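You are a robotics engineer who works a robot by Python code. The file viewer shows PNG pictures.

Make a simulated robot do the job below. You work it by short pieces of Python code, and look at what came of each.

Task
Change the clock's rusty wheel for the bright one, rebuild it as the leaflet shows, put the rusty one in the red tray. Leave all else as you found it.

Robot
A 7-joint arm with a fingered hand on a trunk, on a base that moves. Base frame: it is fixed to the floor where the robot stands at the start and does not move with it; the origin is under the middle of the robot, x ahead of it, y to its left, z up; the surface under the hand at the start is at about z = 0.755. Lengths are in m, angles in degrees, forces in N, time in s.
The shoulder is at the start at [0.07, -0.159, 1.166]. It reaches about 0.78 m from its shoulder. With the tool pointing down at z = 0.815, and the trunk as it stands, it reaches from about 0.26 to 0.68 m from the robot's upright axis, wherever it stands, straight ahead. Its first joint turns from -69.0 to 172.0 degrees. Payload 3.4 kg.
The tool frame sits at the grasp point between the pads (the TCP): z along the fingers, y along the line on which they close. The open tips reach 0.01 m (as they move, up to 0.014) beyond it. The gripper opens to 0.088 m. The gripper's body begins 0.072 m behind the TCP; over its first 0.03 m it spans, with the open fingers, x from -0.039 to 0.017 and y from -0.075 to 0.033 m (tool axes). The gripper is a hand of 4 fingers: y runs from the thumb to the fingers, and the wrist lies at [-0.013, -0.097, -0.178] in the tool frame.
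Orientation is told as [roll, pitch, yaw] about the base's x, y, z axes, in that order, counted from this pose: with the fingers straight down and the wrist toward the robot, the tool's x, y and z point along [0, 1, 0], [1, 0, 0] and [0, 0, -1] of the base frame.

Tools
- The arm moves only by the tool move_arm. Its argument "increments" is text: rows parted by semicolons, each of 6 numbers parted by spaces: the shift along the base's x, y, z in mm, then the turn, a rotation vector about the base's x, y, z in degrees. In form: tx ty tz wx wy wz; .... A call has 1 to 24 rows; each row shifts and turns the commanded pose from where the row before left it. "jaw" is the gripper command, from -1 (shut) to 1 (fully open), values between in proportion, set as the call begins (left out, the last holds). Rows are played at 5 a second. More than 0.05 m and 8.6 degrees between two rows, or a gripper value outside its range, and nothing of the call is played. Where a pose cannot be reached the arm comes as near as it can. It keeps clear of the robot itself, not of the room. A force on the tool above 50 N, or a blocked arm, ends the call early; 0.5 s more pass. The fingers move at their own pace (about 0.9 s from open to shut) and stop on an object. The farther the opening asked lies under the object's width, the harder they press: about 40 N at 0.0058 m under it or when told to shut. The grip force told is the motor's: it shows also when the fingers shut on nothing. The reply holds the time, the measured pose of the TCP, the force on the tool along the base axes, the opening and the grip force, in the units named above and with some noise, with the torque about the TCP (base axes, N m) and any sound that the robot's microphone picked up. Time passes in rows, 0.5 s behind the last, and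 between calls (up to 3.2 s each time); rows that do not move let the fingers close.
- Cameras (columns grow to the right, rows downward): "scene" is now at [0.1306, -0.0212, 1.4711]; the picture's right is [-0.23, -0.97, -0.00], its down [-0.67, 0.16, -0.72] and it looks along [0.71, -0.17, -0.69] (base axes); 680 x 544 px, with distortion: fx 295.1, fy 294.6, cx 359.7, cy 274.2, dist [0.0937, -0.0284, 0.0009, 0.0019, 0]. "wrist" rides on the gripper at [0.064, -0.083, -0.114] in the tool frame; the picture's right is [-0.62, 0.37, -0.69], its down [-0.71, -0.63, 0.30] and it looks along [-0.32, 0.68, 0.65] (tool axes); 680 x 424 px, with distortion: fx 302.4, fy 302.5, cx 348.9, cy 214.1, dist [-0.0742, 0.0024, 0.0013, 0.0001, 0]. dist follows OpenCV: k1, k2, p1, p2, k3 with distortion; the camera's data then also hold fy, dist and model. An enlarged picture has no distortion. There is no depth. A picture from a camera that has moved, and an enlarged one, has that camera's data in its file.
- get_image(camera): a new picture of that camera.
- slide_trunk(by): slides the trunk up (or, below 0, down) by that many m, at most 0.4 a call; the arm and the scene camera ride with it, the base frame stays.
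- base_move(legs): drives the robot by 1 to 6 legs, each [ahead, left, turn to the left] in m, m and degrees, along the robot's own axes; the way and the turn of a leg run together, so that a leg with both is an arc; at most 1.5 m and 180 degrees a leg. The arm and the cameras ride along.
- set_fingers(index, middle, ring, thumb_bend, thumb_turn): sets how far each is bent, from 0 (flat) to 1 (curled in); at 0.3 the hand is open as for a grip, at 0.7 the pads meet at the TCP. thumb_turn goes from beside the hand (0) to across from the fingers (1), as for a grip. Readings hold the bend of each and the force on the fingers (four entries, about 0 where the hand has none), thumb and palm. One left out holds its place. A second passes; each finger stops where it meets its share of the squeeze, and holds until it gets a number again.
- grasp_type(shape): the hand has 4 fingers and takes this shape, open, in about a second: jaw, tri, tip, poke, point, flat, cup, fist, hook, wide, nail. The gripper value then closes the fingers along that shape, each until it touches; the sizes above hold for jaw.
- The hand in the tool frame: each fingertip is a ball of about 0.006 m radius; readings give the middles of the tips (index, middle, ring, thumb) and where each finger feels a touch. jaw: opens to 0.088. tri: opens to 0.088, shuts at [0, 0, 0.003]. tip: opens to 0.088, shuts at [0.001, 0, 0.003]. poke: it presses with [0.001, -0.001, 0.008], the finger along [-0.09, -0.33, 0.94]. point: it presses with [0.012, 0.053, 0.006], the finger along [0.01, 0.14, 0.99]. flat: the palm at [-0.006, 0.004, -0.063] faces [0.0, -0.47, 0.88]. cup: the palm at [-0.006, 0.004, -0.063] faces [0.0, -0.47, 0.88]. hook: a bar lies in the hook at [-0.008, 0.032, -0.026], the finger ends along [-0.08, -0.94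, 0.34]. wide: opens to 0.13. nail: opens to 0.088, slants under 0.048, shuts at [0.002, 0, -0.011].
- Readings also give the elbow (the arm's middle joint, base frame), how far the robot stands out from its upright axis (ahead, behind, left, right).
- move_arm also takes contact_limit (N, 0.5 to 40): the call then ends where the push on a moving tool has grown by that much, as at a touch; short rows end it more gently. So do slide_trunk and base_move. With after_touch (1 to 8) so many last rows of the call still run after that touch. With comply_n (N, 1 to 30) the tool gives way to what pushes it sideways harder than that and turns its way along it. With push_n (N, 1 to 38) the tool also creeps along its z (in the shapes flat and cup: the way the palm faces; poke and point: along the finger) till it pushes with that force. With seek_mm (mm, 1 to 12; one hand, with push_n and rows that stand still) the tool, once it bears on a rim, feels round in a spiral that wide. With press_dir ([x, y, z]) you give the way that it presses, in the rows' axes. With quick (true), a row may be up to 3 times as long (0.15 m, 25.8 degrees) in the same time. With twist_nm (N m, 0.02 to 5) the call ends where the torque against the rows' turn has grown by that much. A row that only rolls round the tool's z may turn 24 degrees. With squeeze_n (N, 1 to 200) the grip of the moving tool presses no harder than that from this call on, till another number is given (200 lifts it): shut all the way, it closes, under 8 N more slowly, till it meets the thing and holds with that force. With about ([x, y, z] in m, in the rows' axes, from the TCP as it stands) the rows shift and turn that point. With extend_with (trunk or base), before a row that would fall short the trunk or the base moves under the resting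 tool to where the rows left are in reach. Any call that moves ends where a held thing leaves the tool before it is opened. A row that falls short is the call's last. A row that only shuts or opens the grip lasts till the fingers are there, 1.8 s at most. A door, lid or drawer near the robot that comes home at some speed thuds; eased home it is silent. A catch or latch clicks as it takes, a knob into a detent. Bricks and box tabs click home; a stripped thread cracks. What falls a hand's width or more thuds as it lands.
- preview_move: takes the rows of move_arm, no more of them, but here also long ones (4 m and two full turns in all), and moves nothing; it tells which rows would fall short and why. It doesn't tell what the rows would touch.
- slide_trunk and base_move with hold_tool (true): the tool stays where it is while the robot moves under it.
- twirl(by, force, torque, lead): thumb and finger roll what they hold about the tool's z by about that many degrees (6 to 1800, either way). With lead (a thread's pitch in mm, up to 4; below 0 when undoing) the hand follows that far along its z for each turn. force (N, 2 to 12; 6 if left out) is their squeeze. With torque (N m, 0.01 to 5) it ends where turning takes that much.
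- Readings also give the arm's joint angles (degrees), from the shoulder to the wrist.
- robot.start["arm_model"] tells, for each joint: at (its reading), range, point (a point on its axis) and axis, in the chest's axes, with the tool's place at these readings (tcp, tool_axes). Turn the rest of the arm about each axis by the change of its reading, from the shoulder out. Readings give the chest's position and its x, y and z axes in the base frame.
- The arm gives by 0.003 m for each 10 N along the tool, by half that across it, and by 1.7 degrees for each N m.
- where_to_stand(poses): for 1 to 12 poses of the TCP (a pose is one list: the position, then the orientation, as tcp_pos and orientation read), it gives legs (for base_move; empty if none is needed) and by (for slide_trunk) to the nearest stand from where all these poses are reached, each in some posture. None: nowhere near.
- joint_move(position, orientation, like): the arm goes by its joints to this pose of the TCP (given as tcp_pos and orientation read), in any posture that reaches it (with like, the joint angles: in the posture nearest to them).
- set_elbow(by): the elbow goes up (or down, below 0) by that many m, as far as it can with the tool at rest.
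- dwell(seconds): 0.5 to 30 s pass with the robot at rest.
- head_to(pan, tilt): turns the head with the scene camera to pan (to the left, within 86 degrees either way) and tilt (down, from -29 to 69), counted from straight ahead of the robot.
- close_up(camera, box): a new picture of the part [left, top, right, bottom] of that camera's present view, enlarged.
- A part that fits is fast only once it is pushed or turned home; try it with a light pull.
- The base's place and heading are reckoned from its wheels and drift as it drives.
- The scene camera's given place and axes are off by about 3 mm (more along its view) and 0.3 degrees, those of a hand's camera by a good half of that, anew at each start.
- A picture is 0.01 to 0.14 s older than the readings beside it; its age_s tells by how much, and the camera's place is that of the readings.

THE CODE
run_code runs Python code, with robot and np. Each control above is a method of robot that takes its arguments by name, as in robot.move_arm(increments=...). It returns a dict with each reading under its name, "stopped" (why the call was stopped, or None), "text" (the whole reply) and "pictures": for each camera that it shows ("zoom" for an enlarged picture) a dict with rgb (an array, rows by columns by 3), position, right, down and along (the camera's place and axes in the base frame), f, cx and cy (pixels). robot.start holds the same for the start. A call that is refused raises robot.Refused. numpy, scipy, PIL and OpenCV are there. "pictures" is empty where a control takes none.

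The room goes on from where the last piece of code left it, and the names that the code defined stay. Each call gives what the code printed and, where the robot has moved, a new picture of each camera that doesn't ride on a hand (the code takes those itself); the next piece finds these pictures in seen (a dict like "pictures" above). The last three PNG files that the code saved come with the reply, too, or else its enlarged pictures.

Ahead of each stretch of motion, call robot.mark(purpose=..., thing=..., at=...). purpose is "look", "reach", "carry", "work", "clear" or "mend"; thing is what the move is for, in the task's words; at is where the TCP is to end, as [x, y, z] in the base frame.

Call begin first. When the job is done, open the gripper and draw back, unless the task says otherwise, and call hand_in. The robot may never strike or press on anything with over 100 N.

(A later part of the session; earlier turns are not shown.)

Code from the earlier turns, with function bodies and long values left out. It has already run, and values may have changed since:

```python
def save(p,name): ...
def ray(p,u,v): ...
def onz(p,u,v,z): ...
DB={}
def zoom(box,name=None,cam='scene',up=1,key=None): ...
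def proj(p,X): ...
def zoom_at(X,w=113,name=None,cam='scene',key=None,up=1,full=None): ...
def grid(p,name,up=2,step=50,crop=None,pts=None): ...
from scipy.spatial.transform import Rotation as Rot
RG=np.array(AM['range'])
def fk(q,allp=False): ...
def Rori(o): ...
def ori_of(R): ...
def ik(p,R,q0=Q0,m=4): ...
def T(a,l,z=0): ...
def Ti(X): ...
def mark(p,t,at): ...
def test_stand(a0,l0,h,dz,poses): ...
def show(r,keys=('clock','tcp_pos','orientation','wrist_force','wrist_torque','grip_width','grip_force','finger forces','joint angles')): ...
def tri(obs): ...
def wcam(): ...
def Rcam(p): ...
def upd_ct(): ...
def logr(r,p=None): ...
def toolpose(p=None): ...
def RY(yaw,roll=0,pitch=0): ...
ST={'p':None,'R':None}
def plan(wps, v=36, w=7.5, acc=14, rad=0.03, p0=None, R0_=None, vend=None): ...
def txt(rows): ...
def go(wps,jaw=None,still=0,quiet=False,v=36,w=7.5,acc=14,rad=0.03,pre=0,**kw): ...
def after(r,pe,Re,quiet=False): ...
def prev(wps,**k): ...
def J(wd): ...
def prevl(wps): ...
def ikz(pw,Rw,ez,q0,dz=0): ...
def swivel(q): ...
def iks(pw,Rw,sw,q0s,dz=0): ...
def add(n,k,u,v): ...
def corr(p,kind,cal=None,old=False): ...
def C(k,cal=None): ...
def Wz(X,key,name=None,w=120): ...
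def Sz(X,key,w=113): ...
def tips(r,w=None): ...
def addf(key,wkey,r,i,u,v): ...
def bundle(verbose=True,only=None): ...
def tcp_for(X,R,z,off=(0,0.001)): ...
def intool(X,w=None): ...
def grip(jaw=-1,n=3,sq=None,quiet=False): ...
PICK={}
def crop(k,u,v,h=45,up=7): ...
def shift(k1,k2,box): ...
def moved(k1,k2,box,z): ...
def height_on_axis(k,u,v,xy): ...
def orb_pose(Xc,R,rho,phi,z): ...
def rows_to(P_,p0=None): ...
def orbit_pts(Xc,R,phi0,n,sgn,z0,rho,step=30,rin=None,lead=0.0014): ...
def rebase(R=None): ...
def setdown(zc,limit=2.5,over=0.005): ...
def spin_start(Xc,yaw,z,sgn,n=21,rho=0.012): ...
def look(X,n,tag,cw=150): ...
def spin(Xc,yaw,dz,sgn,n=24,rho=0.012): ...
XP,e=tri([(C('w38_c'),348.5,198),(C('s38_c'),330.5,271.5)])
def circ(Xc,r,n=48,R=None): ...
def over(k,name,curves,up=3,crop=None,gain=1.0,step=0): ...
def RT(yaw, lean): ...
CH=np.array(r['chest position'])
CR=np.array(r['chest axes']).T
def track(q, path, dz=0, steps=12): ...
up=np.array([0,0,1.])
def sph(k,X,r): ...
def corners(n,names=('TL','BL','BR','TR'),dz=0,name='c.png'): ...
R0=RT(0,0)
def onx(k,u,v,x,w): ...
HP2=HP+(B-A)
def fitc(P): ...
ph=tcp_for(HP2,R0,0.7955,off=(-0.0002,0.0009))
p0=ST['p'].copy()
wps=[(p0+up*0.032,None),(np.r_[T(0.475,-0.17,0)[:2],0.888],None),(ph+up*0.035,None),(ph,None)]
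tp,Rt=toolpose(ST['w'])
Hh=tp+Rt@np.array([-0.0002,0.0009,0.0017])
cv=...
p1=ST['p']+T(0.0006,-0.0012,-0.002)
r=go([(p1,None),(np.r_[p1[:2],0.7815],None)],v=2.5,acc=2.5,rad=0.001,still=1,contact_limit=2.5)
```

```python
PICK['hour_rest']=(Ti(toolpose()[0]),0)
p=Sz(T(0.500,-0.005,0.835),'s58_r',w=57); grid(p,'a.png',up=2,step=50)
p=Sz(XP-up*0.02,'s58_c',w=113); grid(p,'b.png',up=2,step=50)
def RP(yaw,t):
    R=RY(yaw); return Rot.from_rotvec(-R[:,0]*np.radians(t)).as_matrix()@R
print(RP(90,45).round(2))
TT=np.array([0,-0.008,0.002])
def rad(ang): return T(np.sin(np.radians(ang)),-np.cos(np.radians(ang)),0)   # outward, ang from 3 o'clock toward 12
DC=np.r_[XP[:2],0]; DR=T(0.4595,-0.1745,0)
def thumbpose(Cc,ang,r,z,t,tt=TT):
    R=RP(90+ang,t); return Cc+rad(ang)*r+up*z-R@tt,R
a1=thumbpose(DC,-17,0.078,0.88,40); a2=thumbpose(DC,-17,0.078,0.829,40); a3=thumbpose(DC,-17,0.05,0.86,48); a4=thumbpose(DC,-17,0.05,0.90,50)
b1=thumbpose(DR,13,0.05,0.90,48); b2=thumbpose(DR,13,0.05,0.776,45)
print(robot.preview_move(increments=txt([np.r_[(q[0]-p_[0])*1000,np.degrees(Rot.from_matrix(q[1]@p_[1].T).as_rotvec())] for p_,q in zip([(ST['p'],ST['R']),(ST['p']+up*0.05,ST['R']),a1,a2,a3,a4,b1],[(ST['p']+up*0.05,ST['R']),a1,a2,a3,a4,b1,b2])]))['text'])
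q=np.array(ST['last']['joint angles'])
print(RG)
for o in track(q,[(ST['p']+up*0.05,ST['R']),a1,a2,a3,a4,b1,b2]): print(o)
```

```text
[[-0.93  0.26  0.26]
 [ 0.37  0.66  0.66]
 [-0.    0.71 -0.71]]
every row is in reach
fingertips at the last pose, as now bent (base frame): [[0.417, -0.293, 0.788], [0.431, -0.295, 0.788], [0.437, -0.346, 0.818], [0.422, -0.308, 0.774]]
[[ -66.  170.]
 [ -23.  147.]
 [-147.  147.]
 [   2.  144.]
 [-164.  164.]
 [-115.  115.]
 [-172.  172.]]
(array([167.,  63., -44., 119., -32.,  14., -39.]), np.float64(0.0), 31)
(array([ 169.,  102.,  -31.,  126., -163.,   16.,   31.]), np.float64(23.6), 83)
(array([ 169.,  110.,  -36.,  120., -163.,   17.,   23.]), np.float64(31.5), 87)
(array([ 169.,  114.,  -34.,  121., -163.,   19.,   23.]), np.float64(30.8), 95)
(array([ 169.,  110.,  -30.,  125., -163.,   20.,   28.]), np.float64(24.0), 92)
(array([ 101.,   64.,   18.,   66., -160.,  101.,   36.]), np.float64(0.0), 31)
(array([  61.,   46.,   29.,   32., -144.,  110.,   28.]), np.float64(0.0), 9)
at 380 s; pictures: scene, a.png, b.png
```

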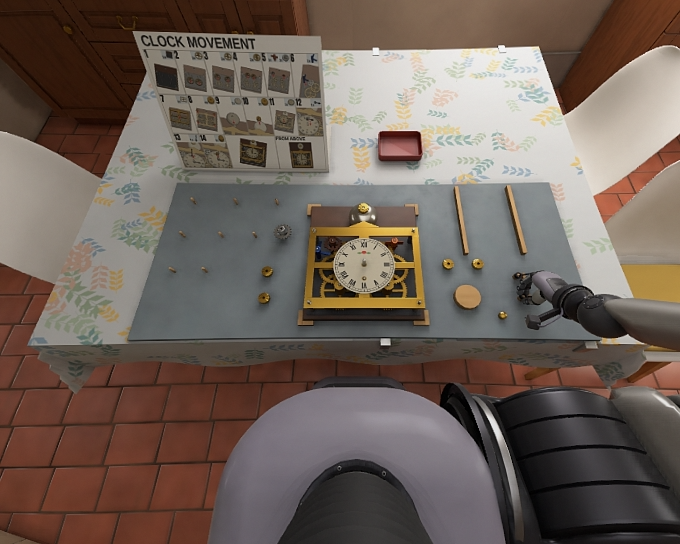

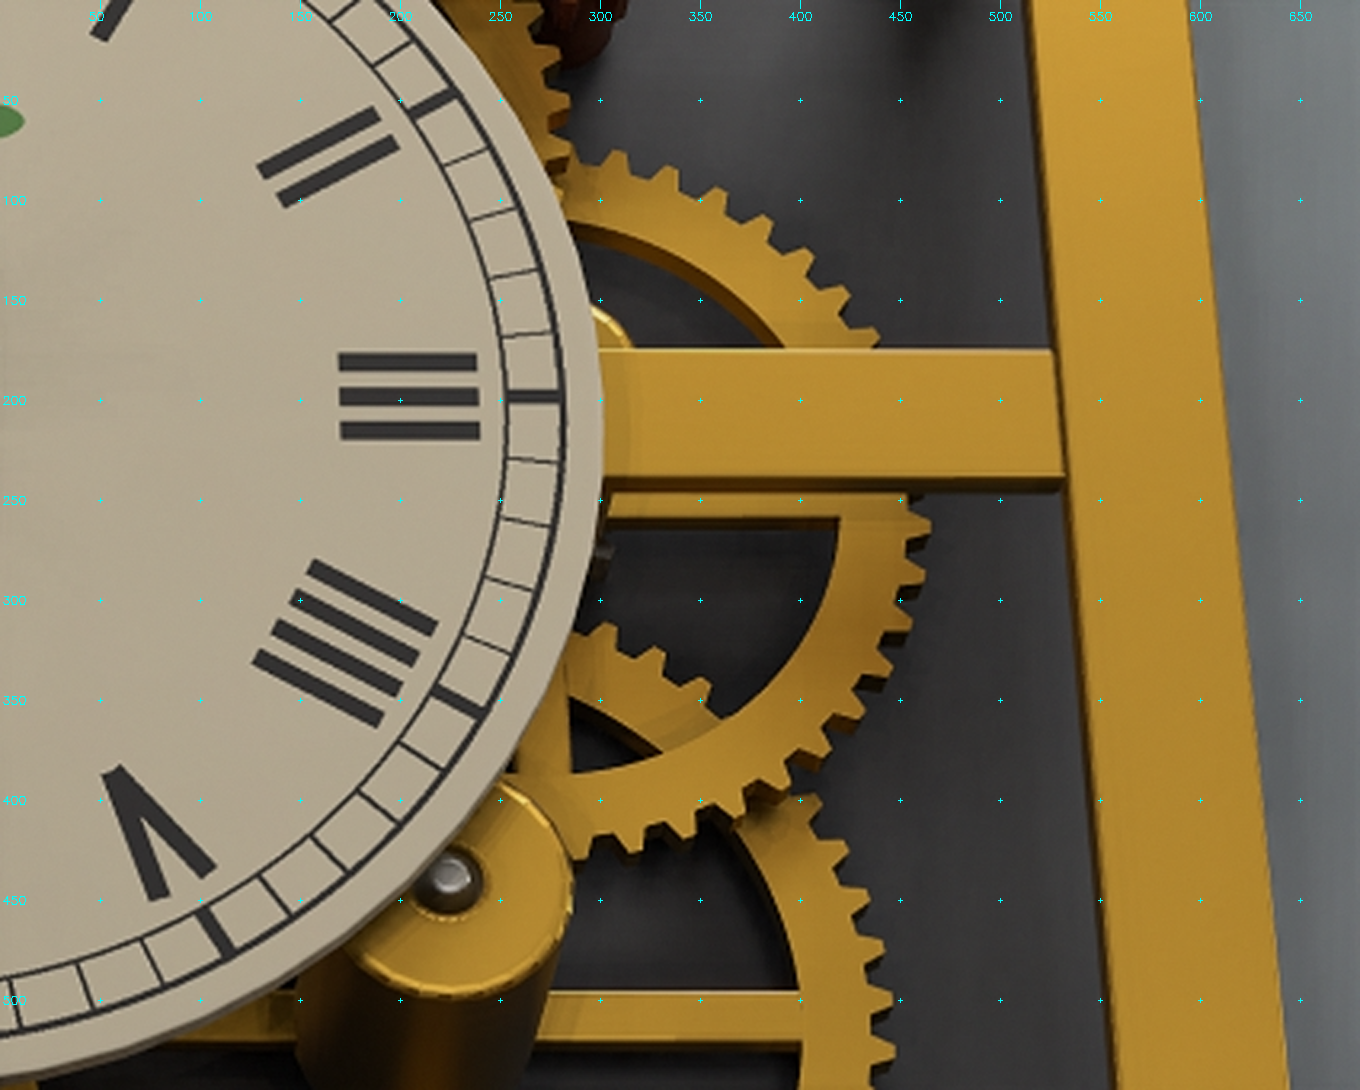

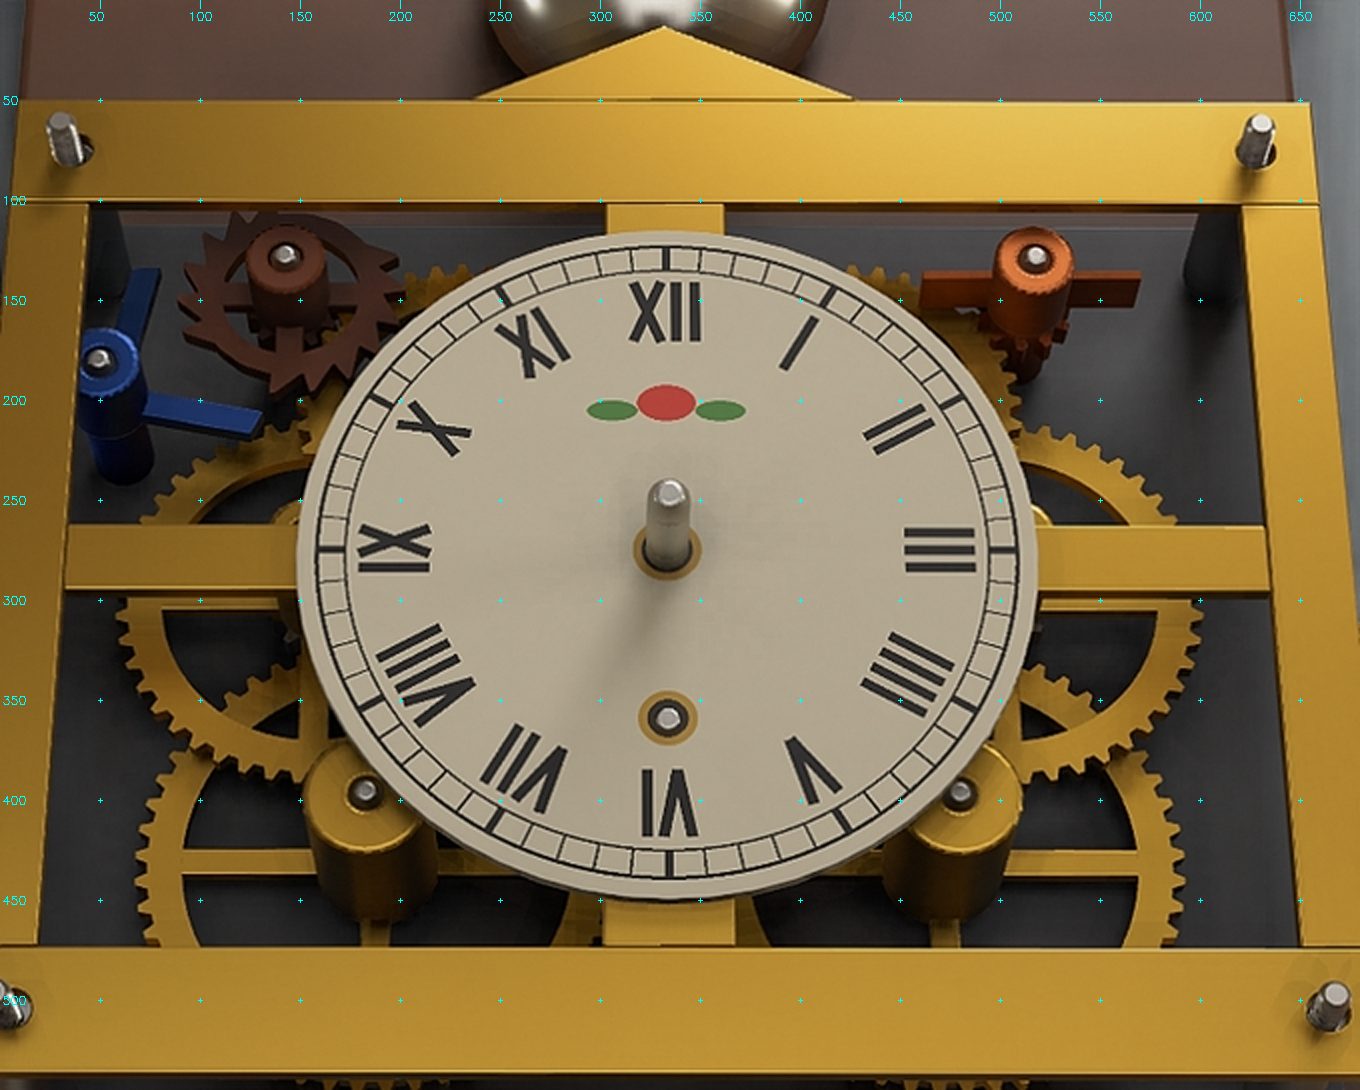

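```python
k='s58_c'
rim=[(148.5,275),(333,115.5),(518.5,277),(334,449),(200,164),(466,163.5),(197,391),(472,390)]
for zt in (0.8375,0.8388):
    P=np.array([Ti(onz(C(k),u,v,zt)) for u,v in rim])*1000; c,rr=fitc(P); print(zt,c.round(1),rr.round(2),(np.linalg.norm(P[:,:2]-c,axis=1)-rr).round(1))
print('post',Ti(onz(C(k),335.3,246.3,0.8631))*1000,'pin',Ti(onz(C(k),333.8,358.8,0.8374))*1000)
k='s58_r'
for nm,uv,z in (('bar near edge',(400,238.5),0.8353),('bar far edge',(400,174.5),0.8353),('side in',(534,300),0.8353),('side out',(614,300),0.8353),('barrel pin',(223,437),0.829),('barrel R',(287,445),0.826),('barrel top',(250,388),0.826)):
    print(nm,(Ti(onz(C(k),*uv,z))*1000).round(1))
print('thumb MCP',[onx('s47_c',412,318,x,'w47') for x in (0,0.003)])
q=np.array(ST['last']['joint angles'])
rng=np.random.default_rng(0)
seeds=[np.array([140,70,0,110,-20,-30,-40.]),np.array([140,70,0,110,-150,30,90.]),np.array([140,70,0,110,30,-30,-120.]),np.array([140,70,0,110,150,30,120.])]
for nm,ps in (('a2',a2),('a4',a4),('b2',b2)):
  for dz in (0,-0.1):
    for sw in (30,50,70):
        outs=[iks(ps[0],ps[1],sw,[s],dz) for s in seeds[:2]]
        print(nm,dz,sw,[(o[0].round(0).tolist(),round(o[1],1)) for o in outs])
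```

```text
0.8375 [515.1  68.6] 69.71 [ 0.1 -0.6 -0.   0.6  0.2  0.6 -0.4 -0.6]
0.8388 [514.4  68.6] 69.56 [ 0.1 -0.6 -0.   0.6  0.2  0.6 -0.4 -0.6]
post [513.69967751  68.37612249 863.1       ] pin [480.22020415  68.79377369 837.4       ]
bar near edge [507.  -19.9 835.3]
bar far edge [520.6 -20.7 835.3]
side in [494.2 -44.4 835.3]
side out [494.2 -59.5 835.3]
barrel pin [468.9  14.8 829. ]
barrel R [468.5   2.5 826. ]
barrel top [480.1   8.9 826. ]
thumb MCP [array([  0. , -31.5, -38.4]), array([  3. , -33.5, -41.6])]
a2 0 30 [([169.0, 119.0, -26.0, 113.0, -35.0, -26.0, -106.0], np.float64(4.6)), ([102.0, 48.0, 12.0, 113.0, -101.0, 54.0, -9.0], np.float64(0.0))]
a2 0 50 [([169.0, 119.0, -26.0, 113.0, -36.0, -27.0, -105.0], np.float64(3.4)), ([90.0, 63.0, 32.0, 113.0, -118.0, 38.0, -2.0], np.float64(0.0))]
a2 0 70 [([169.0, 120.0, -25.0, 113.0, -38.0, -27.0, -103.0], np.float64(2.2)), ([52.0, 73.0, 79.0, 113.0, -147.0, 26.0, 19.0], np.float64(0.0))]
a2 -0.1 30 [([169.0, 100.0, -20.0, 129.0, -17.0, -18.0, -106.0], np.float64(4.6)), ([131.0, 46.0, -3.0, 128.0, -99.0, 51.0, -3.0], np.float64(0.0))]
a2 -0.1 50 [([169.0, 101.0, -19.0, 129.0, -21.0, -18.0, -102.0], np.float64(3.2)), ([131.0, 64.0, 5.0, 128.0, -114.0, 34.0, 4.0], np.float64(0.0))]
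a2 -0.1 70 [([169.0, 102.0, -19.0, 128.0, -25.0, -19.0, -99.0], np.float64(1.7)), ([110.0, 82.0, 33.0, 128.0, -146.0, 20.0, 29.0], np.float64(0.0))]
a4 0 30 [([169.0, 118.0, -23.0, 121.0, -22.0, -25.0, -113.0], np.float64(5.3)), ([111.0, 44.0, 8.0, 120.0, -97.0, 63.0, -10.0], np.float64(0.0))]
a4 0 50 [([169.0, 119.0, -22.0, 120.0, -25.0, -25.0, -111.0], np.float64(4.0)), ([103.0, 61.0, 24.0, 120.0, -111.0, 47.0, -5.0], np.float64(0.0))]
a4 0 70 [([169.0, 119.0, -22.0, 120.0, -27.0, -26.0, -109.0], np.float64(2.7)), ([71.0, 74.0, 63.0, 120.0, -132.0, 32.0, 9.0], np.float64(0.0))]
a4 -0.1 30 [([139.0, 65.0, 5.0, 132.0, 67.0, -37.0, -171.0], np.float64(3.7)), ([139.0, 41.0, -4.0, 133.0, -94.0, 60.0, -1.0], np.float64(0.0))]
a4 -0.1 50 [([138.0, 69.0, 8.0, 133.0, 66.0, -34.0, -171.0], np.float64(1.3)), ([140.0, 60.0, 3.0, 133.0, -106.0, 42.0, 3.0], np.float64(0.0))]
a4 -0.1 70 [([130.0, 78.0, 19.0, 133.0, 54.0, -26.0, -163.0], np.float64(0.0)), ([130.0, 78.0, 19.0, 133.0, -126.0, 26.0, 17.0], np.float64(0.0))]
b2 0 30 [([169.0, 124.0, -4.0, 71.0, -44.0, -89.0, -119.0], np.float64(51.3)), ([55.0, 51.0, 54.0, 32.0, -163.0, 108.0, 33.0], np.float64(0.0))]
b2 0 50 [([169.0, 125.0, -3.0, 71.0, -45.0, -89.0, -119.0], np.float64(51.2)), ([55.0, 50.0, 54.0, 31.0, -163.0, 108.0, 33.0], np.float64(0.5))]
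b2 0 70 [([169.0, 126.0, -2.0, 71.0, -46.0, -90.0, -118.0], np.float64(51.0)), ([55.0, 50.0, 55.0, 31.0, -163.0, 108.0, 33.0], np.float64(1.1))]
b2 -0.1 30 [([169.0, 110.0, -6.0, 78.0, -29.0, -91.0, -113.0], np.float64(28.3)), ([96.0, 63.0, 21.0, 65.0, -161.0, 98.0, 35.0], np.float64(0.0))]
b2 -0.1 50 [([169.0, 112.0, -4.0, 78.0, -31.0, -92.0, -112.0], np.float64(27.9)), ([95.0, 65.0, 25.0, 64.0, -163.0, 98.0, 36.0], np.float64(0.5))]
b2 -0.1 70 [([169.0, 113.0, -2.0, 78.0, -33.0, -93.0, -111.0], np.float64(27.7)), ([94.0, 65.0, 25.0, 64.0, -163.0, 98.0, 36.0], np.float64(1.0))]
at 380 s; pictures: none, as the robot has not moved
```

```python
DC=T(0.5143,0.0686,0); ANG=-18
TT=np.array([0,-0.016,0.002])
hov=thumbpose(DC,ANG,0.080,0.885,38,TT)
q1,e,_=iks(hov[0],hov[1],40,[np.array([102,48,12,113,-101,54,-9.])]); print(q1.round(1),e)
q0,e=ik(CR.T@(ST['p']+up*0.09-CH),CR.T@ST['R'],np.array(ST['last']['joint angles'])); print(q0.round(1),e)
for s in np.linspace(0,1,9):
    p_,R_,P_=fk(q0+(q1-q0)*s,True); print(round(s,2),(Ti(CR@p_+CH)*1000).round(0),'elbow',(Ti(CR@P_[3]+CH)*1000).round(0),'wrist',(Ti(CR@P_[5]+CH)*1000).round(0))
print(ori_of(hov[1]),hov[0])
for nm,ps in (('hook',thumbpose(DC,ANG,0.078,0.828,38,TT)),('clamp',thumbpose(DC,ANG,0.054,0.855,50,TT)),('lift',thumbpose(DC,ANG,0.054,0.89,57,TT)),('over',thumbpose(DR,-10,0.054,0.86,50,TT)),('rest',thumbpose(DR,-10,0.054,0.778,46,TT)),('out',thumbpose(DR,-10,0.078,0.776,38,TT))):
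    print(nm,[(lambda o:(o[0].round(0).tolist(),round(o[1],1)))(iks(ps[0],ps[1],sw,[q1])) for sw in (25,45)])
```

```text
[ 119.4   54.8    7.7  123.9 -102.    41.5   -6.2] 1.5503299230325855e-12
[166.   51.4 -44.9 123.1 -51.   14.7 -13. ] 0.0020273826240728224
0.0 [ 457. -301.  874.] elbow [ 237. -305. 1319.] wrist [ 361. -314. 1052.]
0.12 [ 477. -271.  871.] elbow [ 254. -304. 1311.] wrist [ 374. -297. 1044.]
0.25 [ 494. -237.  868.] elbow [ 270. -304. 1303.] wrist [ 386. -280. 1034.]
0.38 [ 506. -198.  866.] elbow [ 284. -303. 1292.] wrist [ 396. -262. 1024.]
0.5 [ 513. -157.  866.] elbow [ 298. -303. 1281.] wrist [ 403. -243. 1014.]
0.62 [ 516. -115.  869.] elbow [ 310. -302. 1268.] wrist [ 409. -224. 1003.]
0.75 [513. -74. 875.] elbow [ 320. -301. 1255.] wrist [ 413. -204.  994.]
0.88 [506. -34. 884.] elbow [ 329. -301. 1240.] wrist [ 416. -185.  985.]
1.0 [495.   2. 896.] elbow [ 336. -300. 1226.] wrist [ 417. -166.  977.]
[ -8.31864517 -37.21328016  64.01854457] [ 0.48677557 -0.09020684  0.89642661]
hook [([105.0, 42.0, 8.0, 115.0, -93.0, 56.0, -12.0], np.float64(0.0)), ([98.0, 58.0, 24.0, 115.0, -107.0, 40.0, -8.0], np.float64(0.0))]
clamp [([102.0, 40.0, 10.0, 113.0, -94.0, 68.0, -12.0], np.float64(0.0)), ([94.0, 56.0, 26.0, 113.0, -107.0, 52.0, -8.0], np.float64(0.0))]
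lift [([105.0, 41.0, 8.0, 116.0, -96.0, 75.0, -11.0], np.float64(0.0)), ([98.0, 57.0, 24.0, 116.0, -109.0, 59.0, -7.0], np.float64(0.0))]
over [([109.0, 73.0, 3.0, 80.0, -145.0, 87.0, 26.0], np.float64(0.0)), ([80.0, 85.0, 46.0, 80.0, -162.0, 81.0, 37.0], np.float64(0.0))]
rest [([67.0, 69.0, 41.0, 65.0, -148.0, 85.0, 25.0], np.float64(0.0)), ([42.0, 73.0, 79.0, 65.0, -163.0, 82.0, 33.0], np.float64(0.1))]
out [([76.0, 71.0, 33.0, 68.0, -152.0, 79.0, 27.0], np.float64(0.0)), ([59.0, 76.0, 59.0, 68.0, -163.0, 77.0, 33.0], np.float64(0.2))]
at 380 s; pictures: none, as the robot has not moved
```

```python
p0=ST['p'].copy(); ST['R']=R0
mark('clear','hour hand',p0+up*0.09)
r=go([(p0+up*0.09,R0)],jaw=J(0.025),pre=2,v=26,acc=8,squeeze_n=16)
mark('reach','dial',thumbpose(DC,ANG,0.064,0.829,38,TT)[0])
r=robot.joint_move(position=[float(x) for x in hov[0]],orientation=[float(x) for x in ori_of(hov[1])],like=[float(x) for x in q1]); after(r,hov[0],hov[1])
r=robot.set_fingers(index=0.8,middle=0.8,thumb_bend=0.6); after(r,hov[0],hov[1]); print(r['bend'],r['fingertips'],r['shape'])
DB['w59']=ST['w']; Wz(toolpose()[0]+toolpose()[1]@np.array([0,-0.005,-0.015]),'w59_f',w=170); grid(DB['w59_f'],'a.png',up=2,pts=proj(C('w59_f'),tips(r)))
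Sz(toolpose()[0]-up*0.01,'s59_f',w=113); grid(DB['s59_f'],'b.png',up=2,pts=proj(C('s59_f'),tips(r)))
```

```text
table pose [ 456.9 -300.1  875.3] err [-0.   0.9  0.9] rot err [ 0.1   0.17 -0.16]
clock: 382.9 | wrist_force: [0.1, 0.5, -0.2] | wrist_torque: [-0.02, 0.02, 0.01] | grip_width: 0.0256 | grip_force: 0.0 | finger forces: [0.0, 0.1, 0.0, 0.0, 0.0, 0.0] | joint angles: [167.1, 51.6, -45.0, 123.9, -46.9, 14.3, -17.4] | stopped: None
   > joints allow a turn about the tool's z of: [90.0, 0.0]
table pose [495.    2.1 896.9] err [-0.1 -0.4  0.5] rot err [-4.26 -5.18  8.45]
clock: 384.9 | wrist_force: [0.2, -0.8, 0.3] | wrist_torque: [0.0, 0.02, -0.03] | grip_width: 0.0256 | grip_force: 0.1 | finger forces: [0.0, 0.0, 0.0, 0.0, 0.1, 0.1] | joint angles: [120.9, 48.6, 5.4, 121.3, -108.2, 45.6, -6.1] | stopped: None
table pose [495.    2.1 896.7] err [-0.1 -0.4  0.3] rot err [-4.2  -5.12  8.44]
clock: 386.3 | wrist_force: [-0.1, 0.4, 0.7] | wrist_torque: [0.01, 0.01, 0.0] | grip_width: 0.0012 | grip_force: 0.1 | finger forces: [0.0, 0.1, 0.1, 0.0, 0.0, 0.1] | joint angles: [120.8, 48.6, 5.4, 121.3, -108.2, 45.7, -6.0] | stopped: None
   > mean force: [0.14, 0.12, -0.13]
[0.79, 0.8, 0.95, 0.6, 1.0] [[0.0027, -0.0091, -0.0109], [-0.0076, -0.0076, -0.0132], [-0.0205, -0.006, -0.0477], [0.0, -0.017, 0.0018]] fingers
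at 386 s; pictures: scene, a.png, b.png
```

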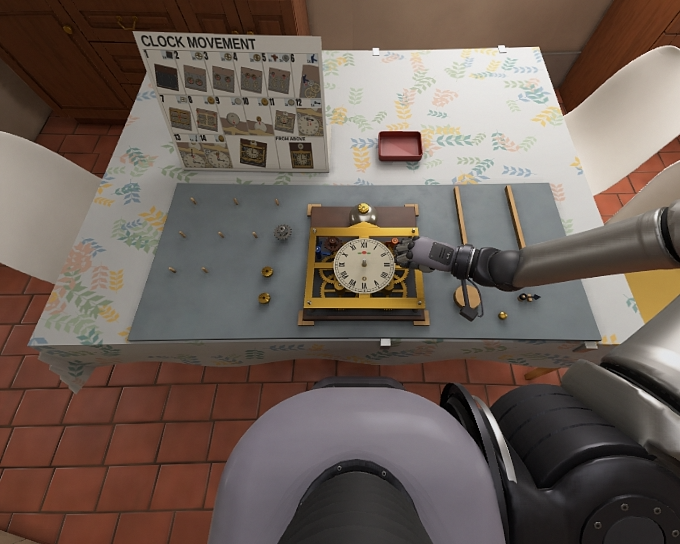

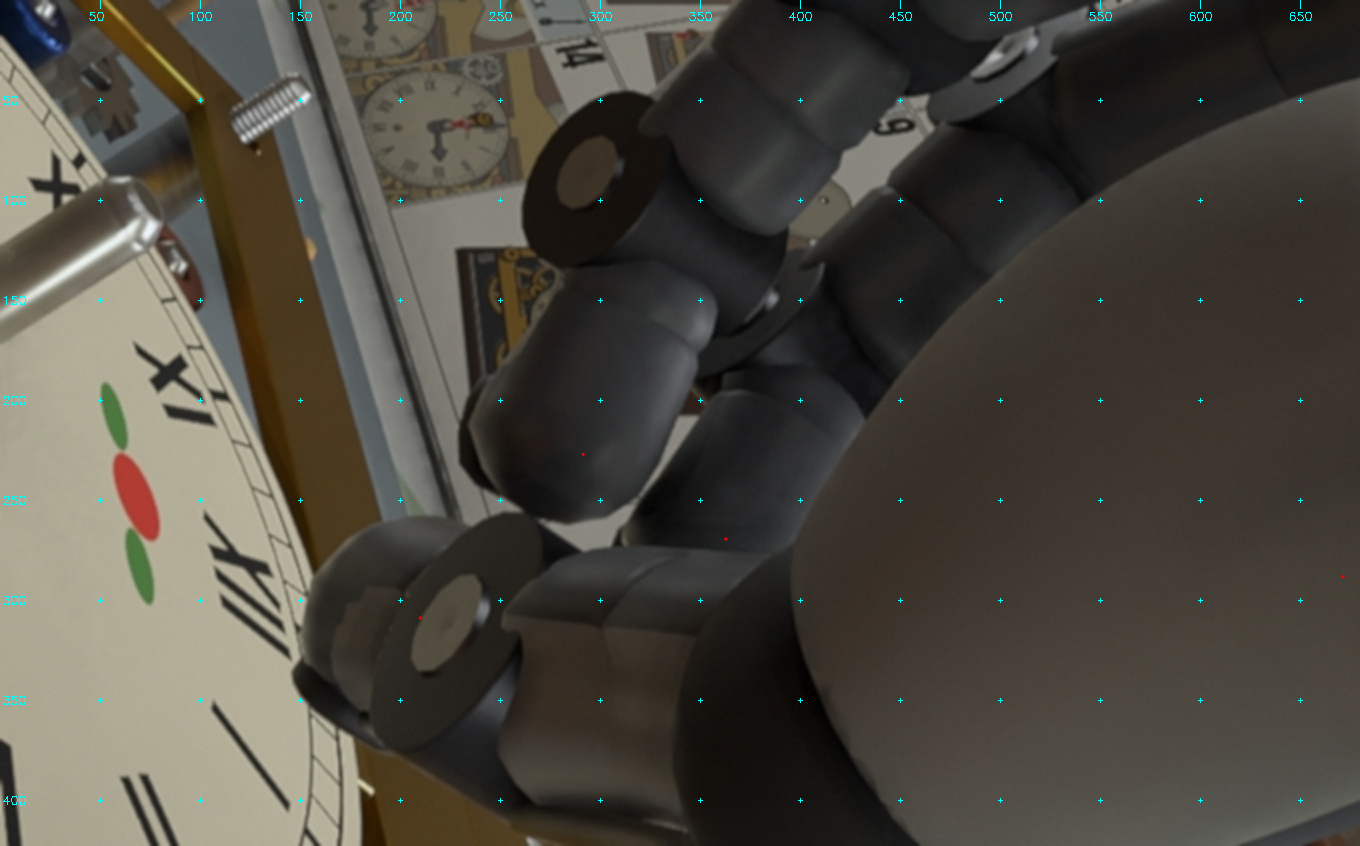

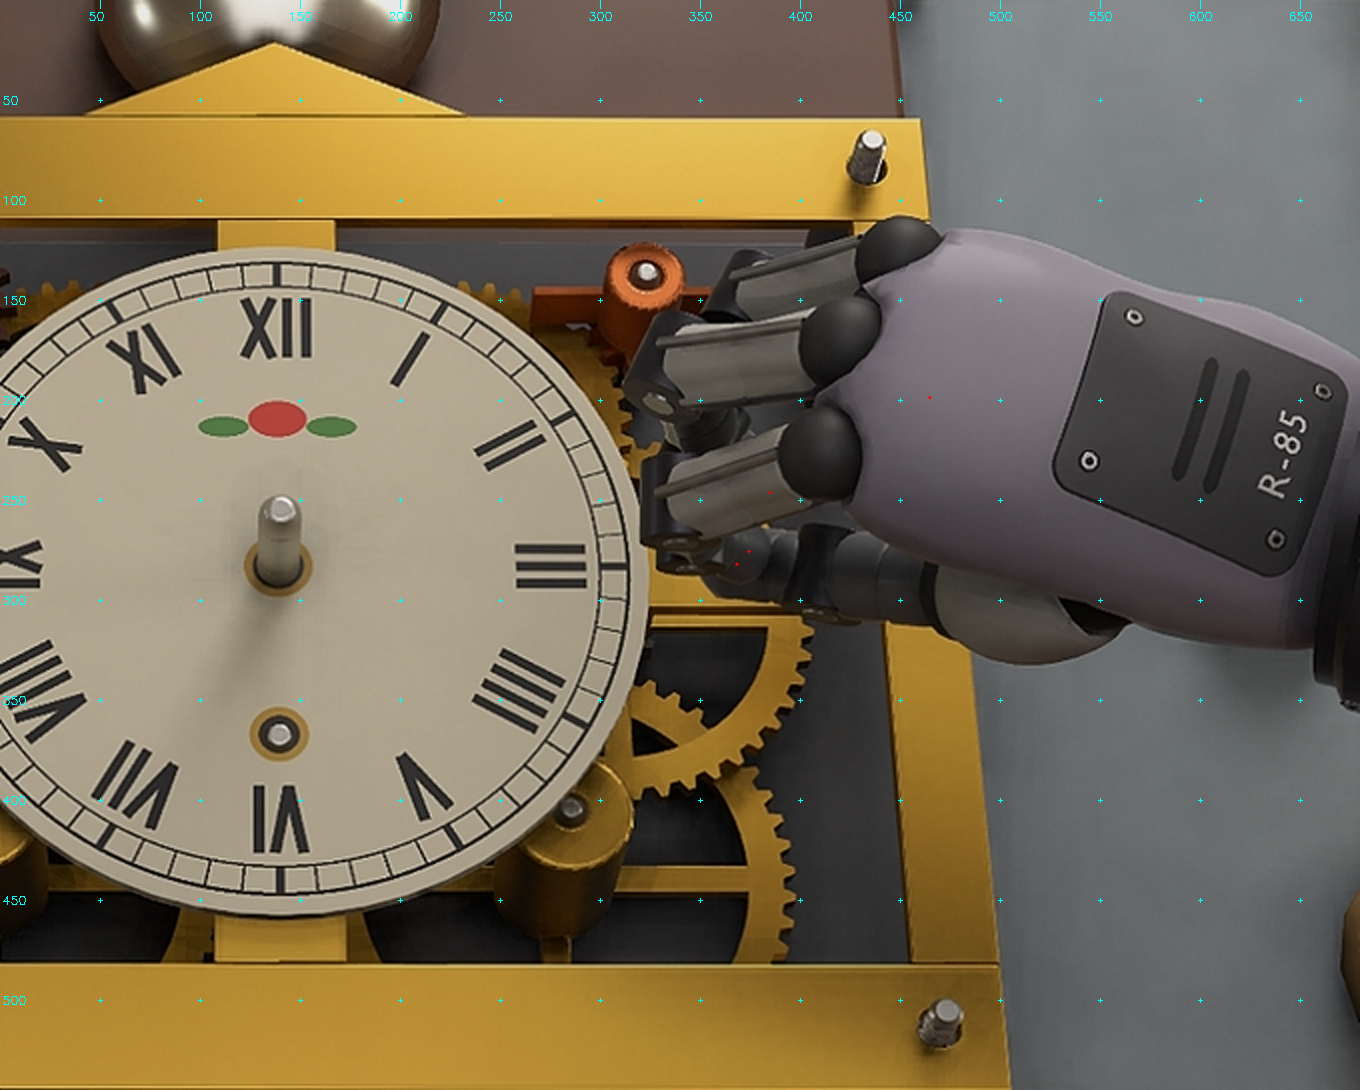

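```python
Rm=toolpose()[1]; R00=np.array([[0,1,0],[1,0,0],[0,0,-1.]]).T
print('read',ST['last']['orientation'],'sent',ori_of(hov[1]))
for seq in ('xyz','XYZ','zyx'):
    print(seq,Rot.from_matrix(Rm@R00.T).as_euler(seq,degrees=True).round(1))
print('rotvec',np.degrees(Rot.from_matrix(Rm@R00.T).as_rotvec()).round(1))
r=robot.set_fingers(index=0.84,middle=0.83,thumb_bend=0.52); after(r,hov[0],Rm); print(r['bend'],r['fingertips'],r['shape'])
DB['w60']=ST['w']; Wz(toolpose()[0]+toolpose()[1]@np.array([0,-0.005,-0.015]),'w60_f',w=170); grid(DB['w60_f'],'a.png',up=2,pts=proj(C('w60_f'),tips(r)))
Sz(toolpose()[0]-up*0.01,'s60_f',w=57); grid(DB['s60_f'],'b.png',up=2,pts=proj(C('s60_f'),tips(r)))
```

```text
read [-8.3, -37.1, 63.9] sent [ -8.31864517 -37.21328016  64.01854457]
xyz [ -8.3 -37.2  63.9]
XYZ [ 31.1 -23.1  67.7]
zyx [ 67.7 -23.1  31.1]
rotvec [ 13.5 -37.5  58.8]
table pose [495.    2.1 896.7] err [-0.1 -0.4  0.3] rot err [-0.    0.   -0.01]
clock: 387.3 | wrist_force: [0.1, 0.9, 0.0] | wrist_torque: [0.0, 0.03, 0.07] | grip_width: 0.0113 | grip_force: 0.1 | finger forces: [0.1, 0.0, 0.0, 0.0, 0.0, 0.1] | joint angles: [120.8, 48.6, 5.4, 121.3, -108.2, 45.7, -6.0] | stopped: None
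   > mean force: [-0.03, 0.04, 0.0]
[0.84, 0.83, 0.95, 0.41, 1.0] [[0.0036, -0.0128, -0.0191], [-0.0073, -0.0096, -0.0185], [-0.0205, -0.006, -0.0477], [-0.0011, -0.0261, 0.0014]] fingers
at 387 s; pictures: scene, a.png, b.png
```

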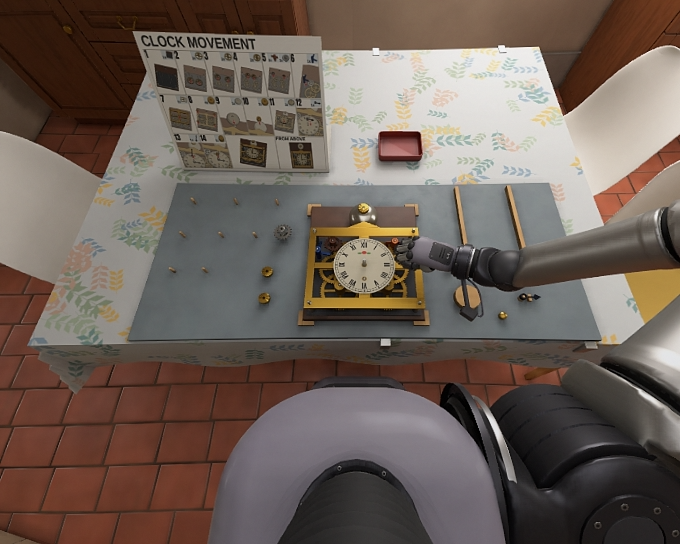

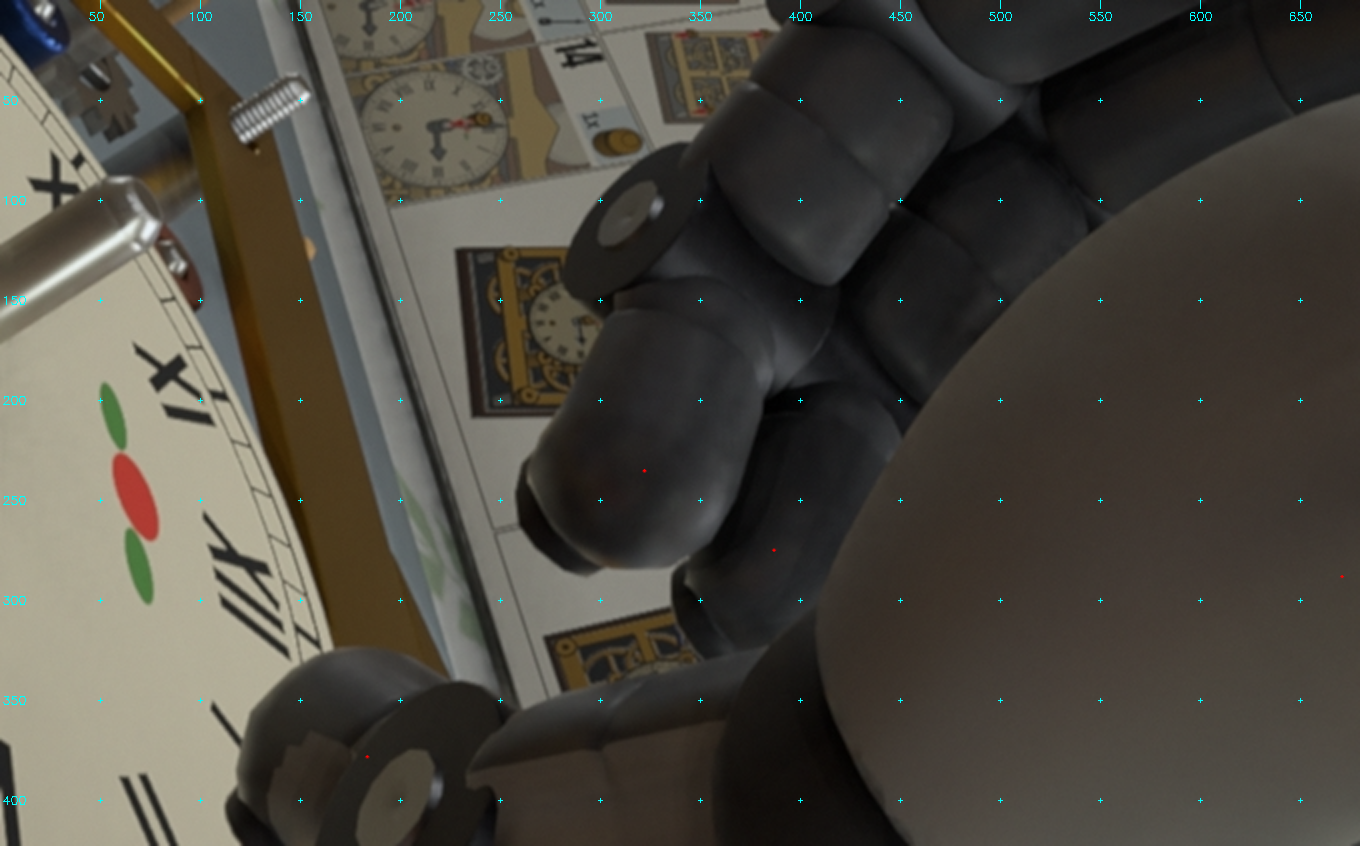

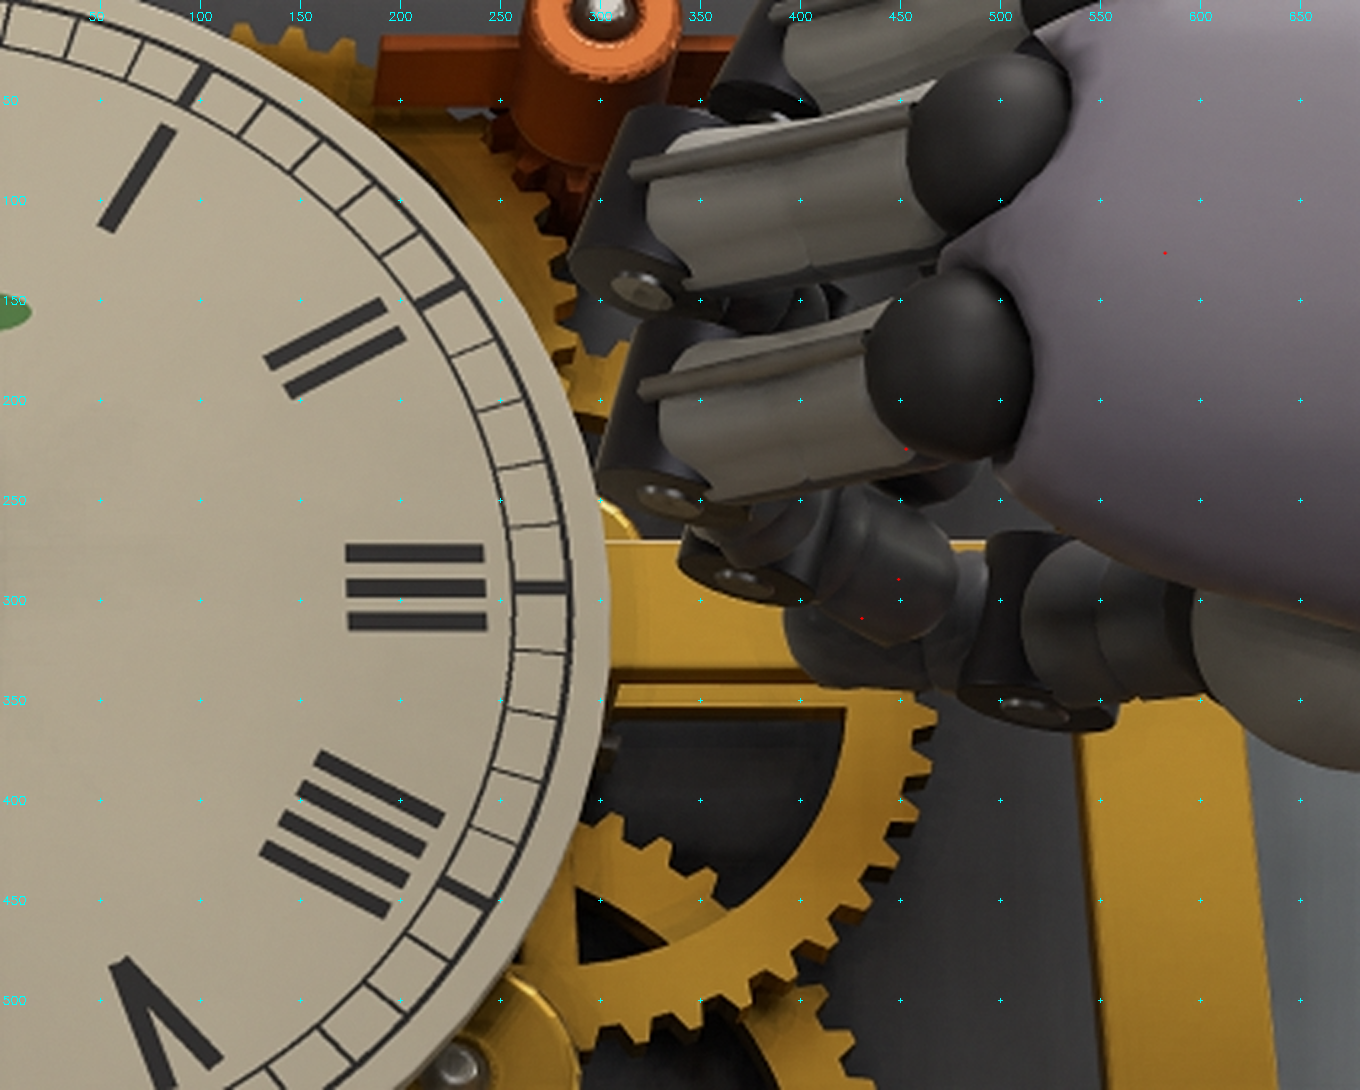

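```python
RZ0=R0.copy(); R0=R00.copy()
print(np.abs(RT(0,0)-RZ0).max(), RP(90,45).round(2))
ST['R']=Rori([-8.31864517,-37.21328016,64.01854457]); ST['p']=hov[0].copy()
DC=T(0.5144,0.0689,0); ANG=-18
TT=np.array([-0.0008,-0.0261,0.0014]); FM=np.array([-0.001,-0.0112,-0.0188])
def RPL(ang,t,lean=0):
    R=RP(90+ang,t); return Rot.from_rotvec(-rad(ang)*np.radians(lean)).as_matrix()@R
print('lean check (x axis z-comp should be >0)',RPL(-18,55,9)[:,0].round(3))
def hp(Cc,ang,r,z,t,lean=0,pt=None):
    pt=TT if pt is None else pt; R=RPL(ang,t,lean); return Cc+rad(ang)*r+up*z-R@pt,R
E0=hp(DC,ANG,0.080,0.850,42); E1=hp(DC,ANG,0.080,0.8283,42); E2=hp(DC,ANG,0.066,0.829,44); E3=hp(DC,ANG,0.062,0.838,50,4); E4=hp(DC,ANG,0.063,0.868,55,9,FM)
print('thumb at E4',Ti(E4[0]+E4[1]@TT-DC)*1000)
L1=hp(DC,ANG,0.063,0.905,62,9,FM); L2=hp(DR,-12,0.063,0.89,55,9,FM); L3=hp(DR,-12,0.063,0.825,50,9,FM); L4=hp(DR,-12,0.066,0.776,42,0); L5=hp(DR,-12,0.08,0.776,42,0)
print(prevl([E0,E1,E2,E3,E4,L1,L2,L3,L4,L5]))
qq=np.array(ST['last']['joint angles'])
for nm,ps in zip('E1 E4 L1 L2 L3 L4 L5'.split(),(E1,E4,L1,L2,L3,L4,L5)):
    print(nm,[(lambda o:(o[0].round(0).tolist(),round(o[1],1)))(iks(ps[0],ps[1],sw,[qq])) for sw in (20,40)])
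r=go([E0],v=20,acc=8)
r=go([E1],v=5,acc=5,still=1,contact_limit=2.5); print(r['fingertips'],(Ti(tips(r)[3]-DC)*1000).round(1))
def lookd(n,cw=200,sw_=113,X=None):
    r=ST['last']; DB['w%d'%n]=ST['w']; tp,Rt=toolpose(ST['w'])
    Wz(tp+Rt@np.array([0,-0.018,-0.005]),'w%d_d'%n,w=cw); grid(DB['w%d_d'%n],'a.png',up=2,pts=proj(C('w%d_d'%n),tips(r)))
    Sz((DC+up*0.845+T(0,-0.02,0)) if X is None else X,'s%d_d'%n,w=sw_); grid(DB['s%d_d'%n],'b.png',up=2,pts=proj(C('s%d_d'%n),tips(r)))
lookd(61)
```

```text
0.0 [[-0.98  0.13  0.13]
 [ 0.19  0.69  0.69]
 [ 0.    0.71 -0.71]]
lean check (x axis z-comp should be >0) [-0.866  0.476  0.156]
thumb at E4 [-20.72329269 -51.096404   844.53259161]
every row is in reach
E1 [([104.0, 37.0, 7.0, 108.0, -105.0, 63.0, -2.0], np.float64(0.0)), ([99.0, 52.0, 22.0, 108.0, -122.0, 49.0, 6.0], np.float64(0.0))]
E4 [([97.0, 34.0, 10.0, 102.0, -104.0, 77.0, 7.0], np.float64(0.0)), ([91.0, 49.0, 27.0, 102.0, -119.0, 63.0, 13.0], np.float64(0.0))]
L1 [([101.0, 35.0, 8.0, 106.0, -103.0, 83.0, 6.0], np.float64(0.0)), ([95.0, 50.0, 24.0, 106.0, -117.0, 69.0, 12.0], np.float64(0.0))]
L2 [([99.0, 66.0, 9.0, 73.0, -144.0, 99.0, 35.0], np.float64(0.0)), ([84.0, 77.0, 39.0, 73.0, -159.0, 93.0, 45.0], np.float64(0.0))]
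L3 [([75.0, 63.0, 30.0, 61.0, -147.0, 96.0, 34.0], np.float64(0.0)), ([57.0, 70.0, 63.0, 61.0, -163.0, 92.0, 43.0], np.float64(0.0))]
L4 [([77.0, 64.0, 28.0, 64.0, -150.0, 88.0, 25.0], np.float64(0.0)), ([64.0, 70.0, 52.0, 64.0, -163.0, 85.0, 31.0], np.float64(0.1))]
L5 [([74.0, 65.0, 31.0, 60.0, -151.0, 90.0, 26.0], np.float64(0.0)), ([62.0, 70.0, 53.0, 60.0, -163.0, 88.0, 31.0], np.float64(0.2))]
table pose [494.7  10.2 868.8] err [ 0.1 -0.4  0.3] rot err [-0.18 -0.08  0.05]
clock: 388.6 | wrist_force: [0.3, -0.1, -0.3] | wrist_torque: [0.01, 0.0, 0.0] | grip_width: 0.0114 | grip_force: 0.1 | finger forces: [0.0, 0.0, 0.0, 0.1, 0.0, 0.0] | joint angles: [108.8, 44.3, 10.0, 112.0, -111.5, 55.0, 1.6] | stopped: None
   > joints allow a turn about the tool's z of: [360.0, -230.0]
table pose [494.5  10.  847.7] err [-0.2 -0.7  0.9] rot err [-0.06 -0.04  0.05]
clock: 390.8 | wrist_force: [-0.4, -0.1, 1.0] | wrist_torque: [0.01, 0.01, 0.0] | grip_width: 0.0114 | grip_force: 0.1 | finger forces: [0.0, 0.0, 0.0, 0.1, 0.0, 0.0] | joint angles: [103.2, 43.0, 12.1, 108.2, -110.8, 56.6, 0.3] | stopped: None
   > joints allow a turn about the tool's z of: [360.0, -220.0]
[[0.0039, -0.0133, -0.0198], [-0.0073, -0.0096, -0.0185], [-0.0205, -0.006, -0.0477], [-0.0002, -0.0259, 0.001]] [-25.5 -76.7 829.6]
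at 391 s; pictures: scene, a.png, b.png
```

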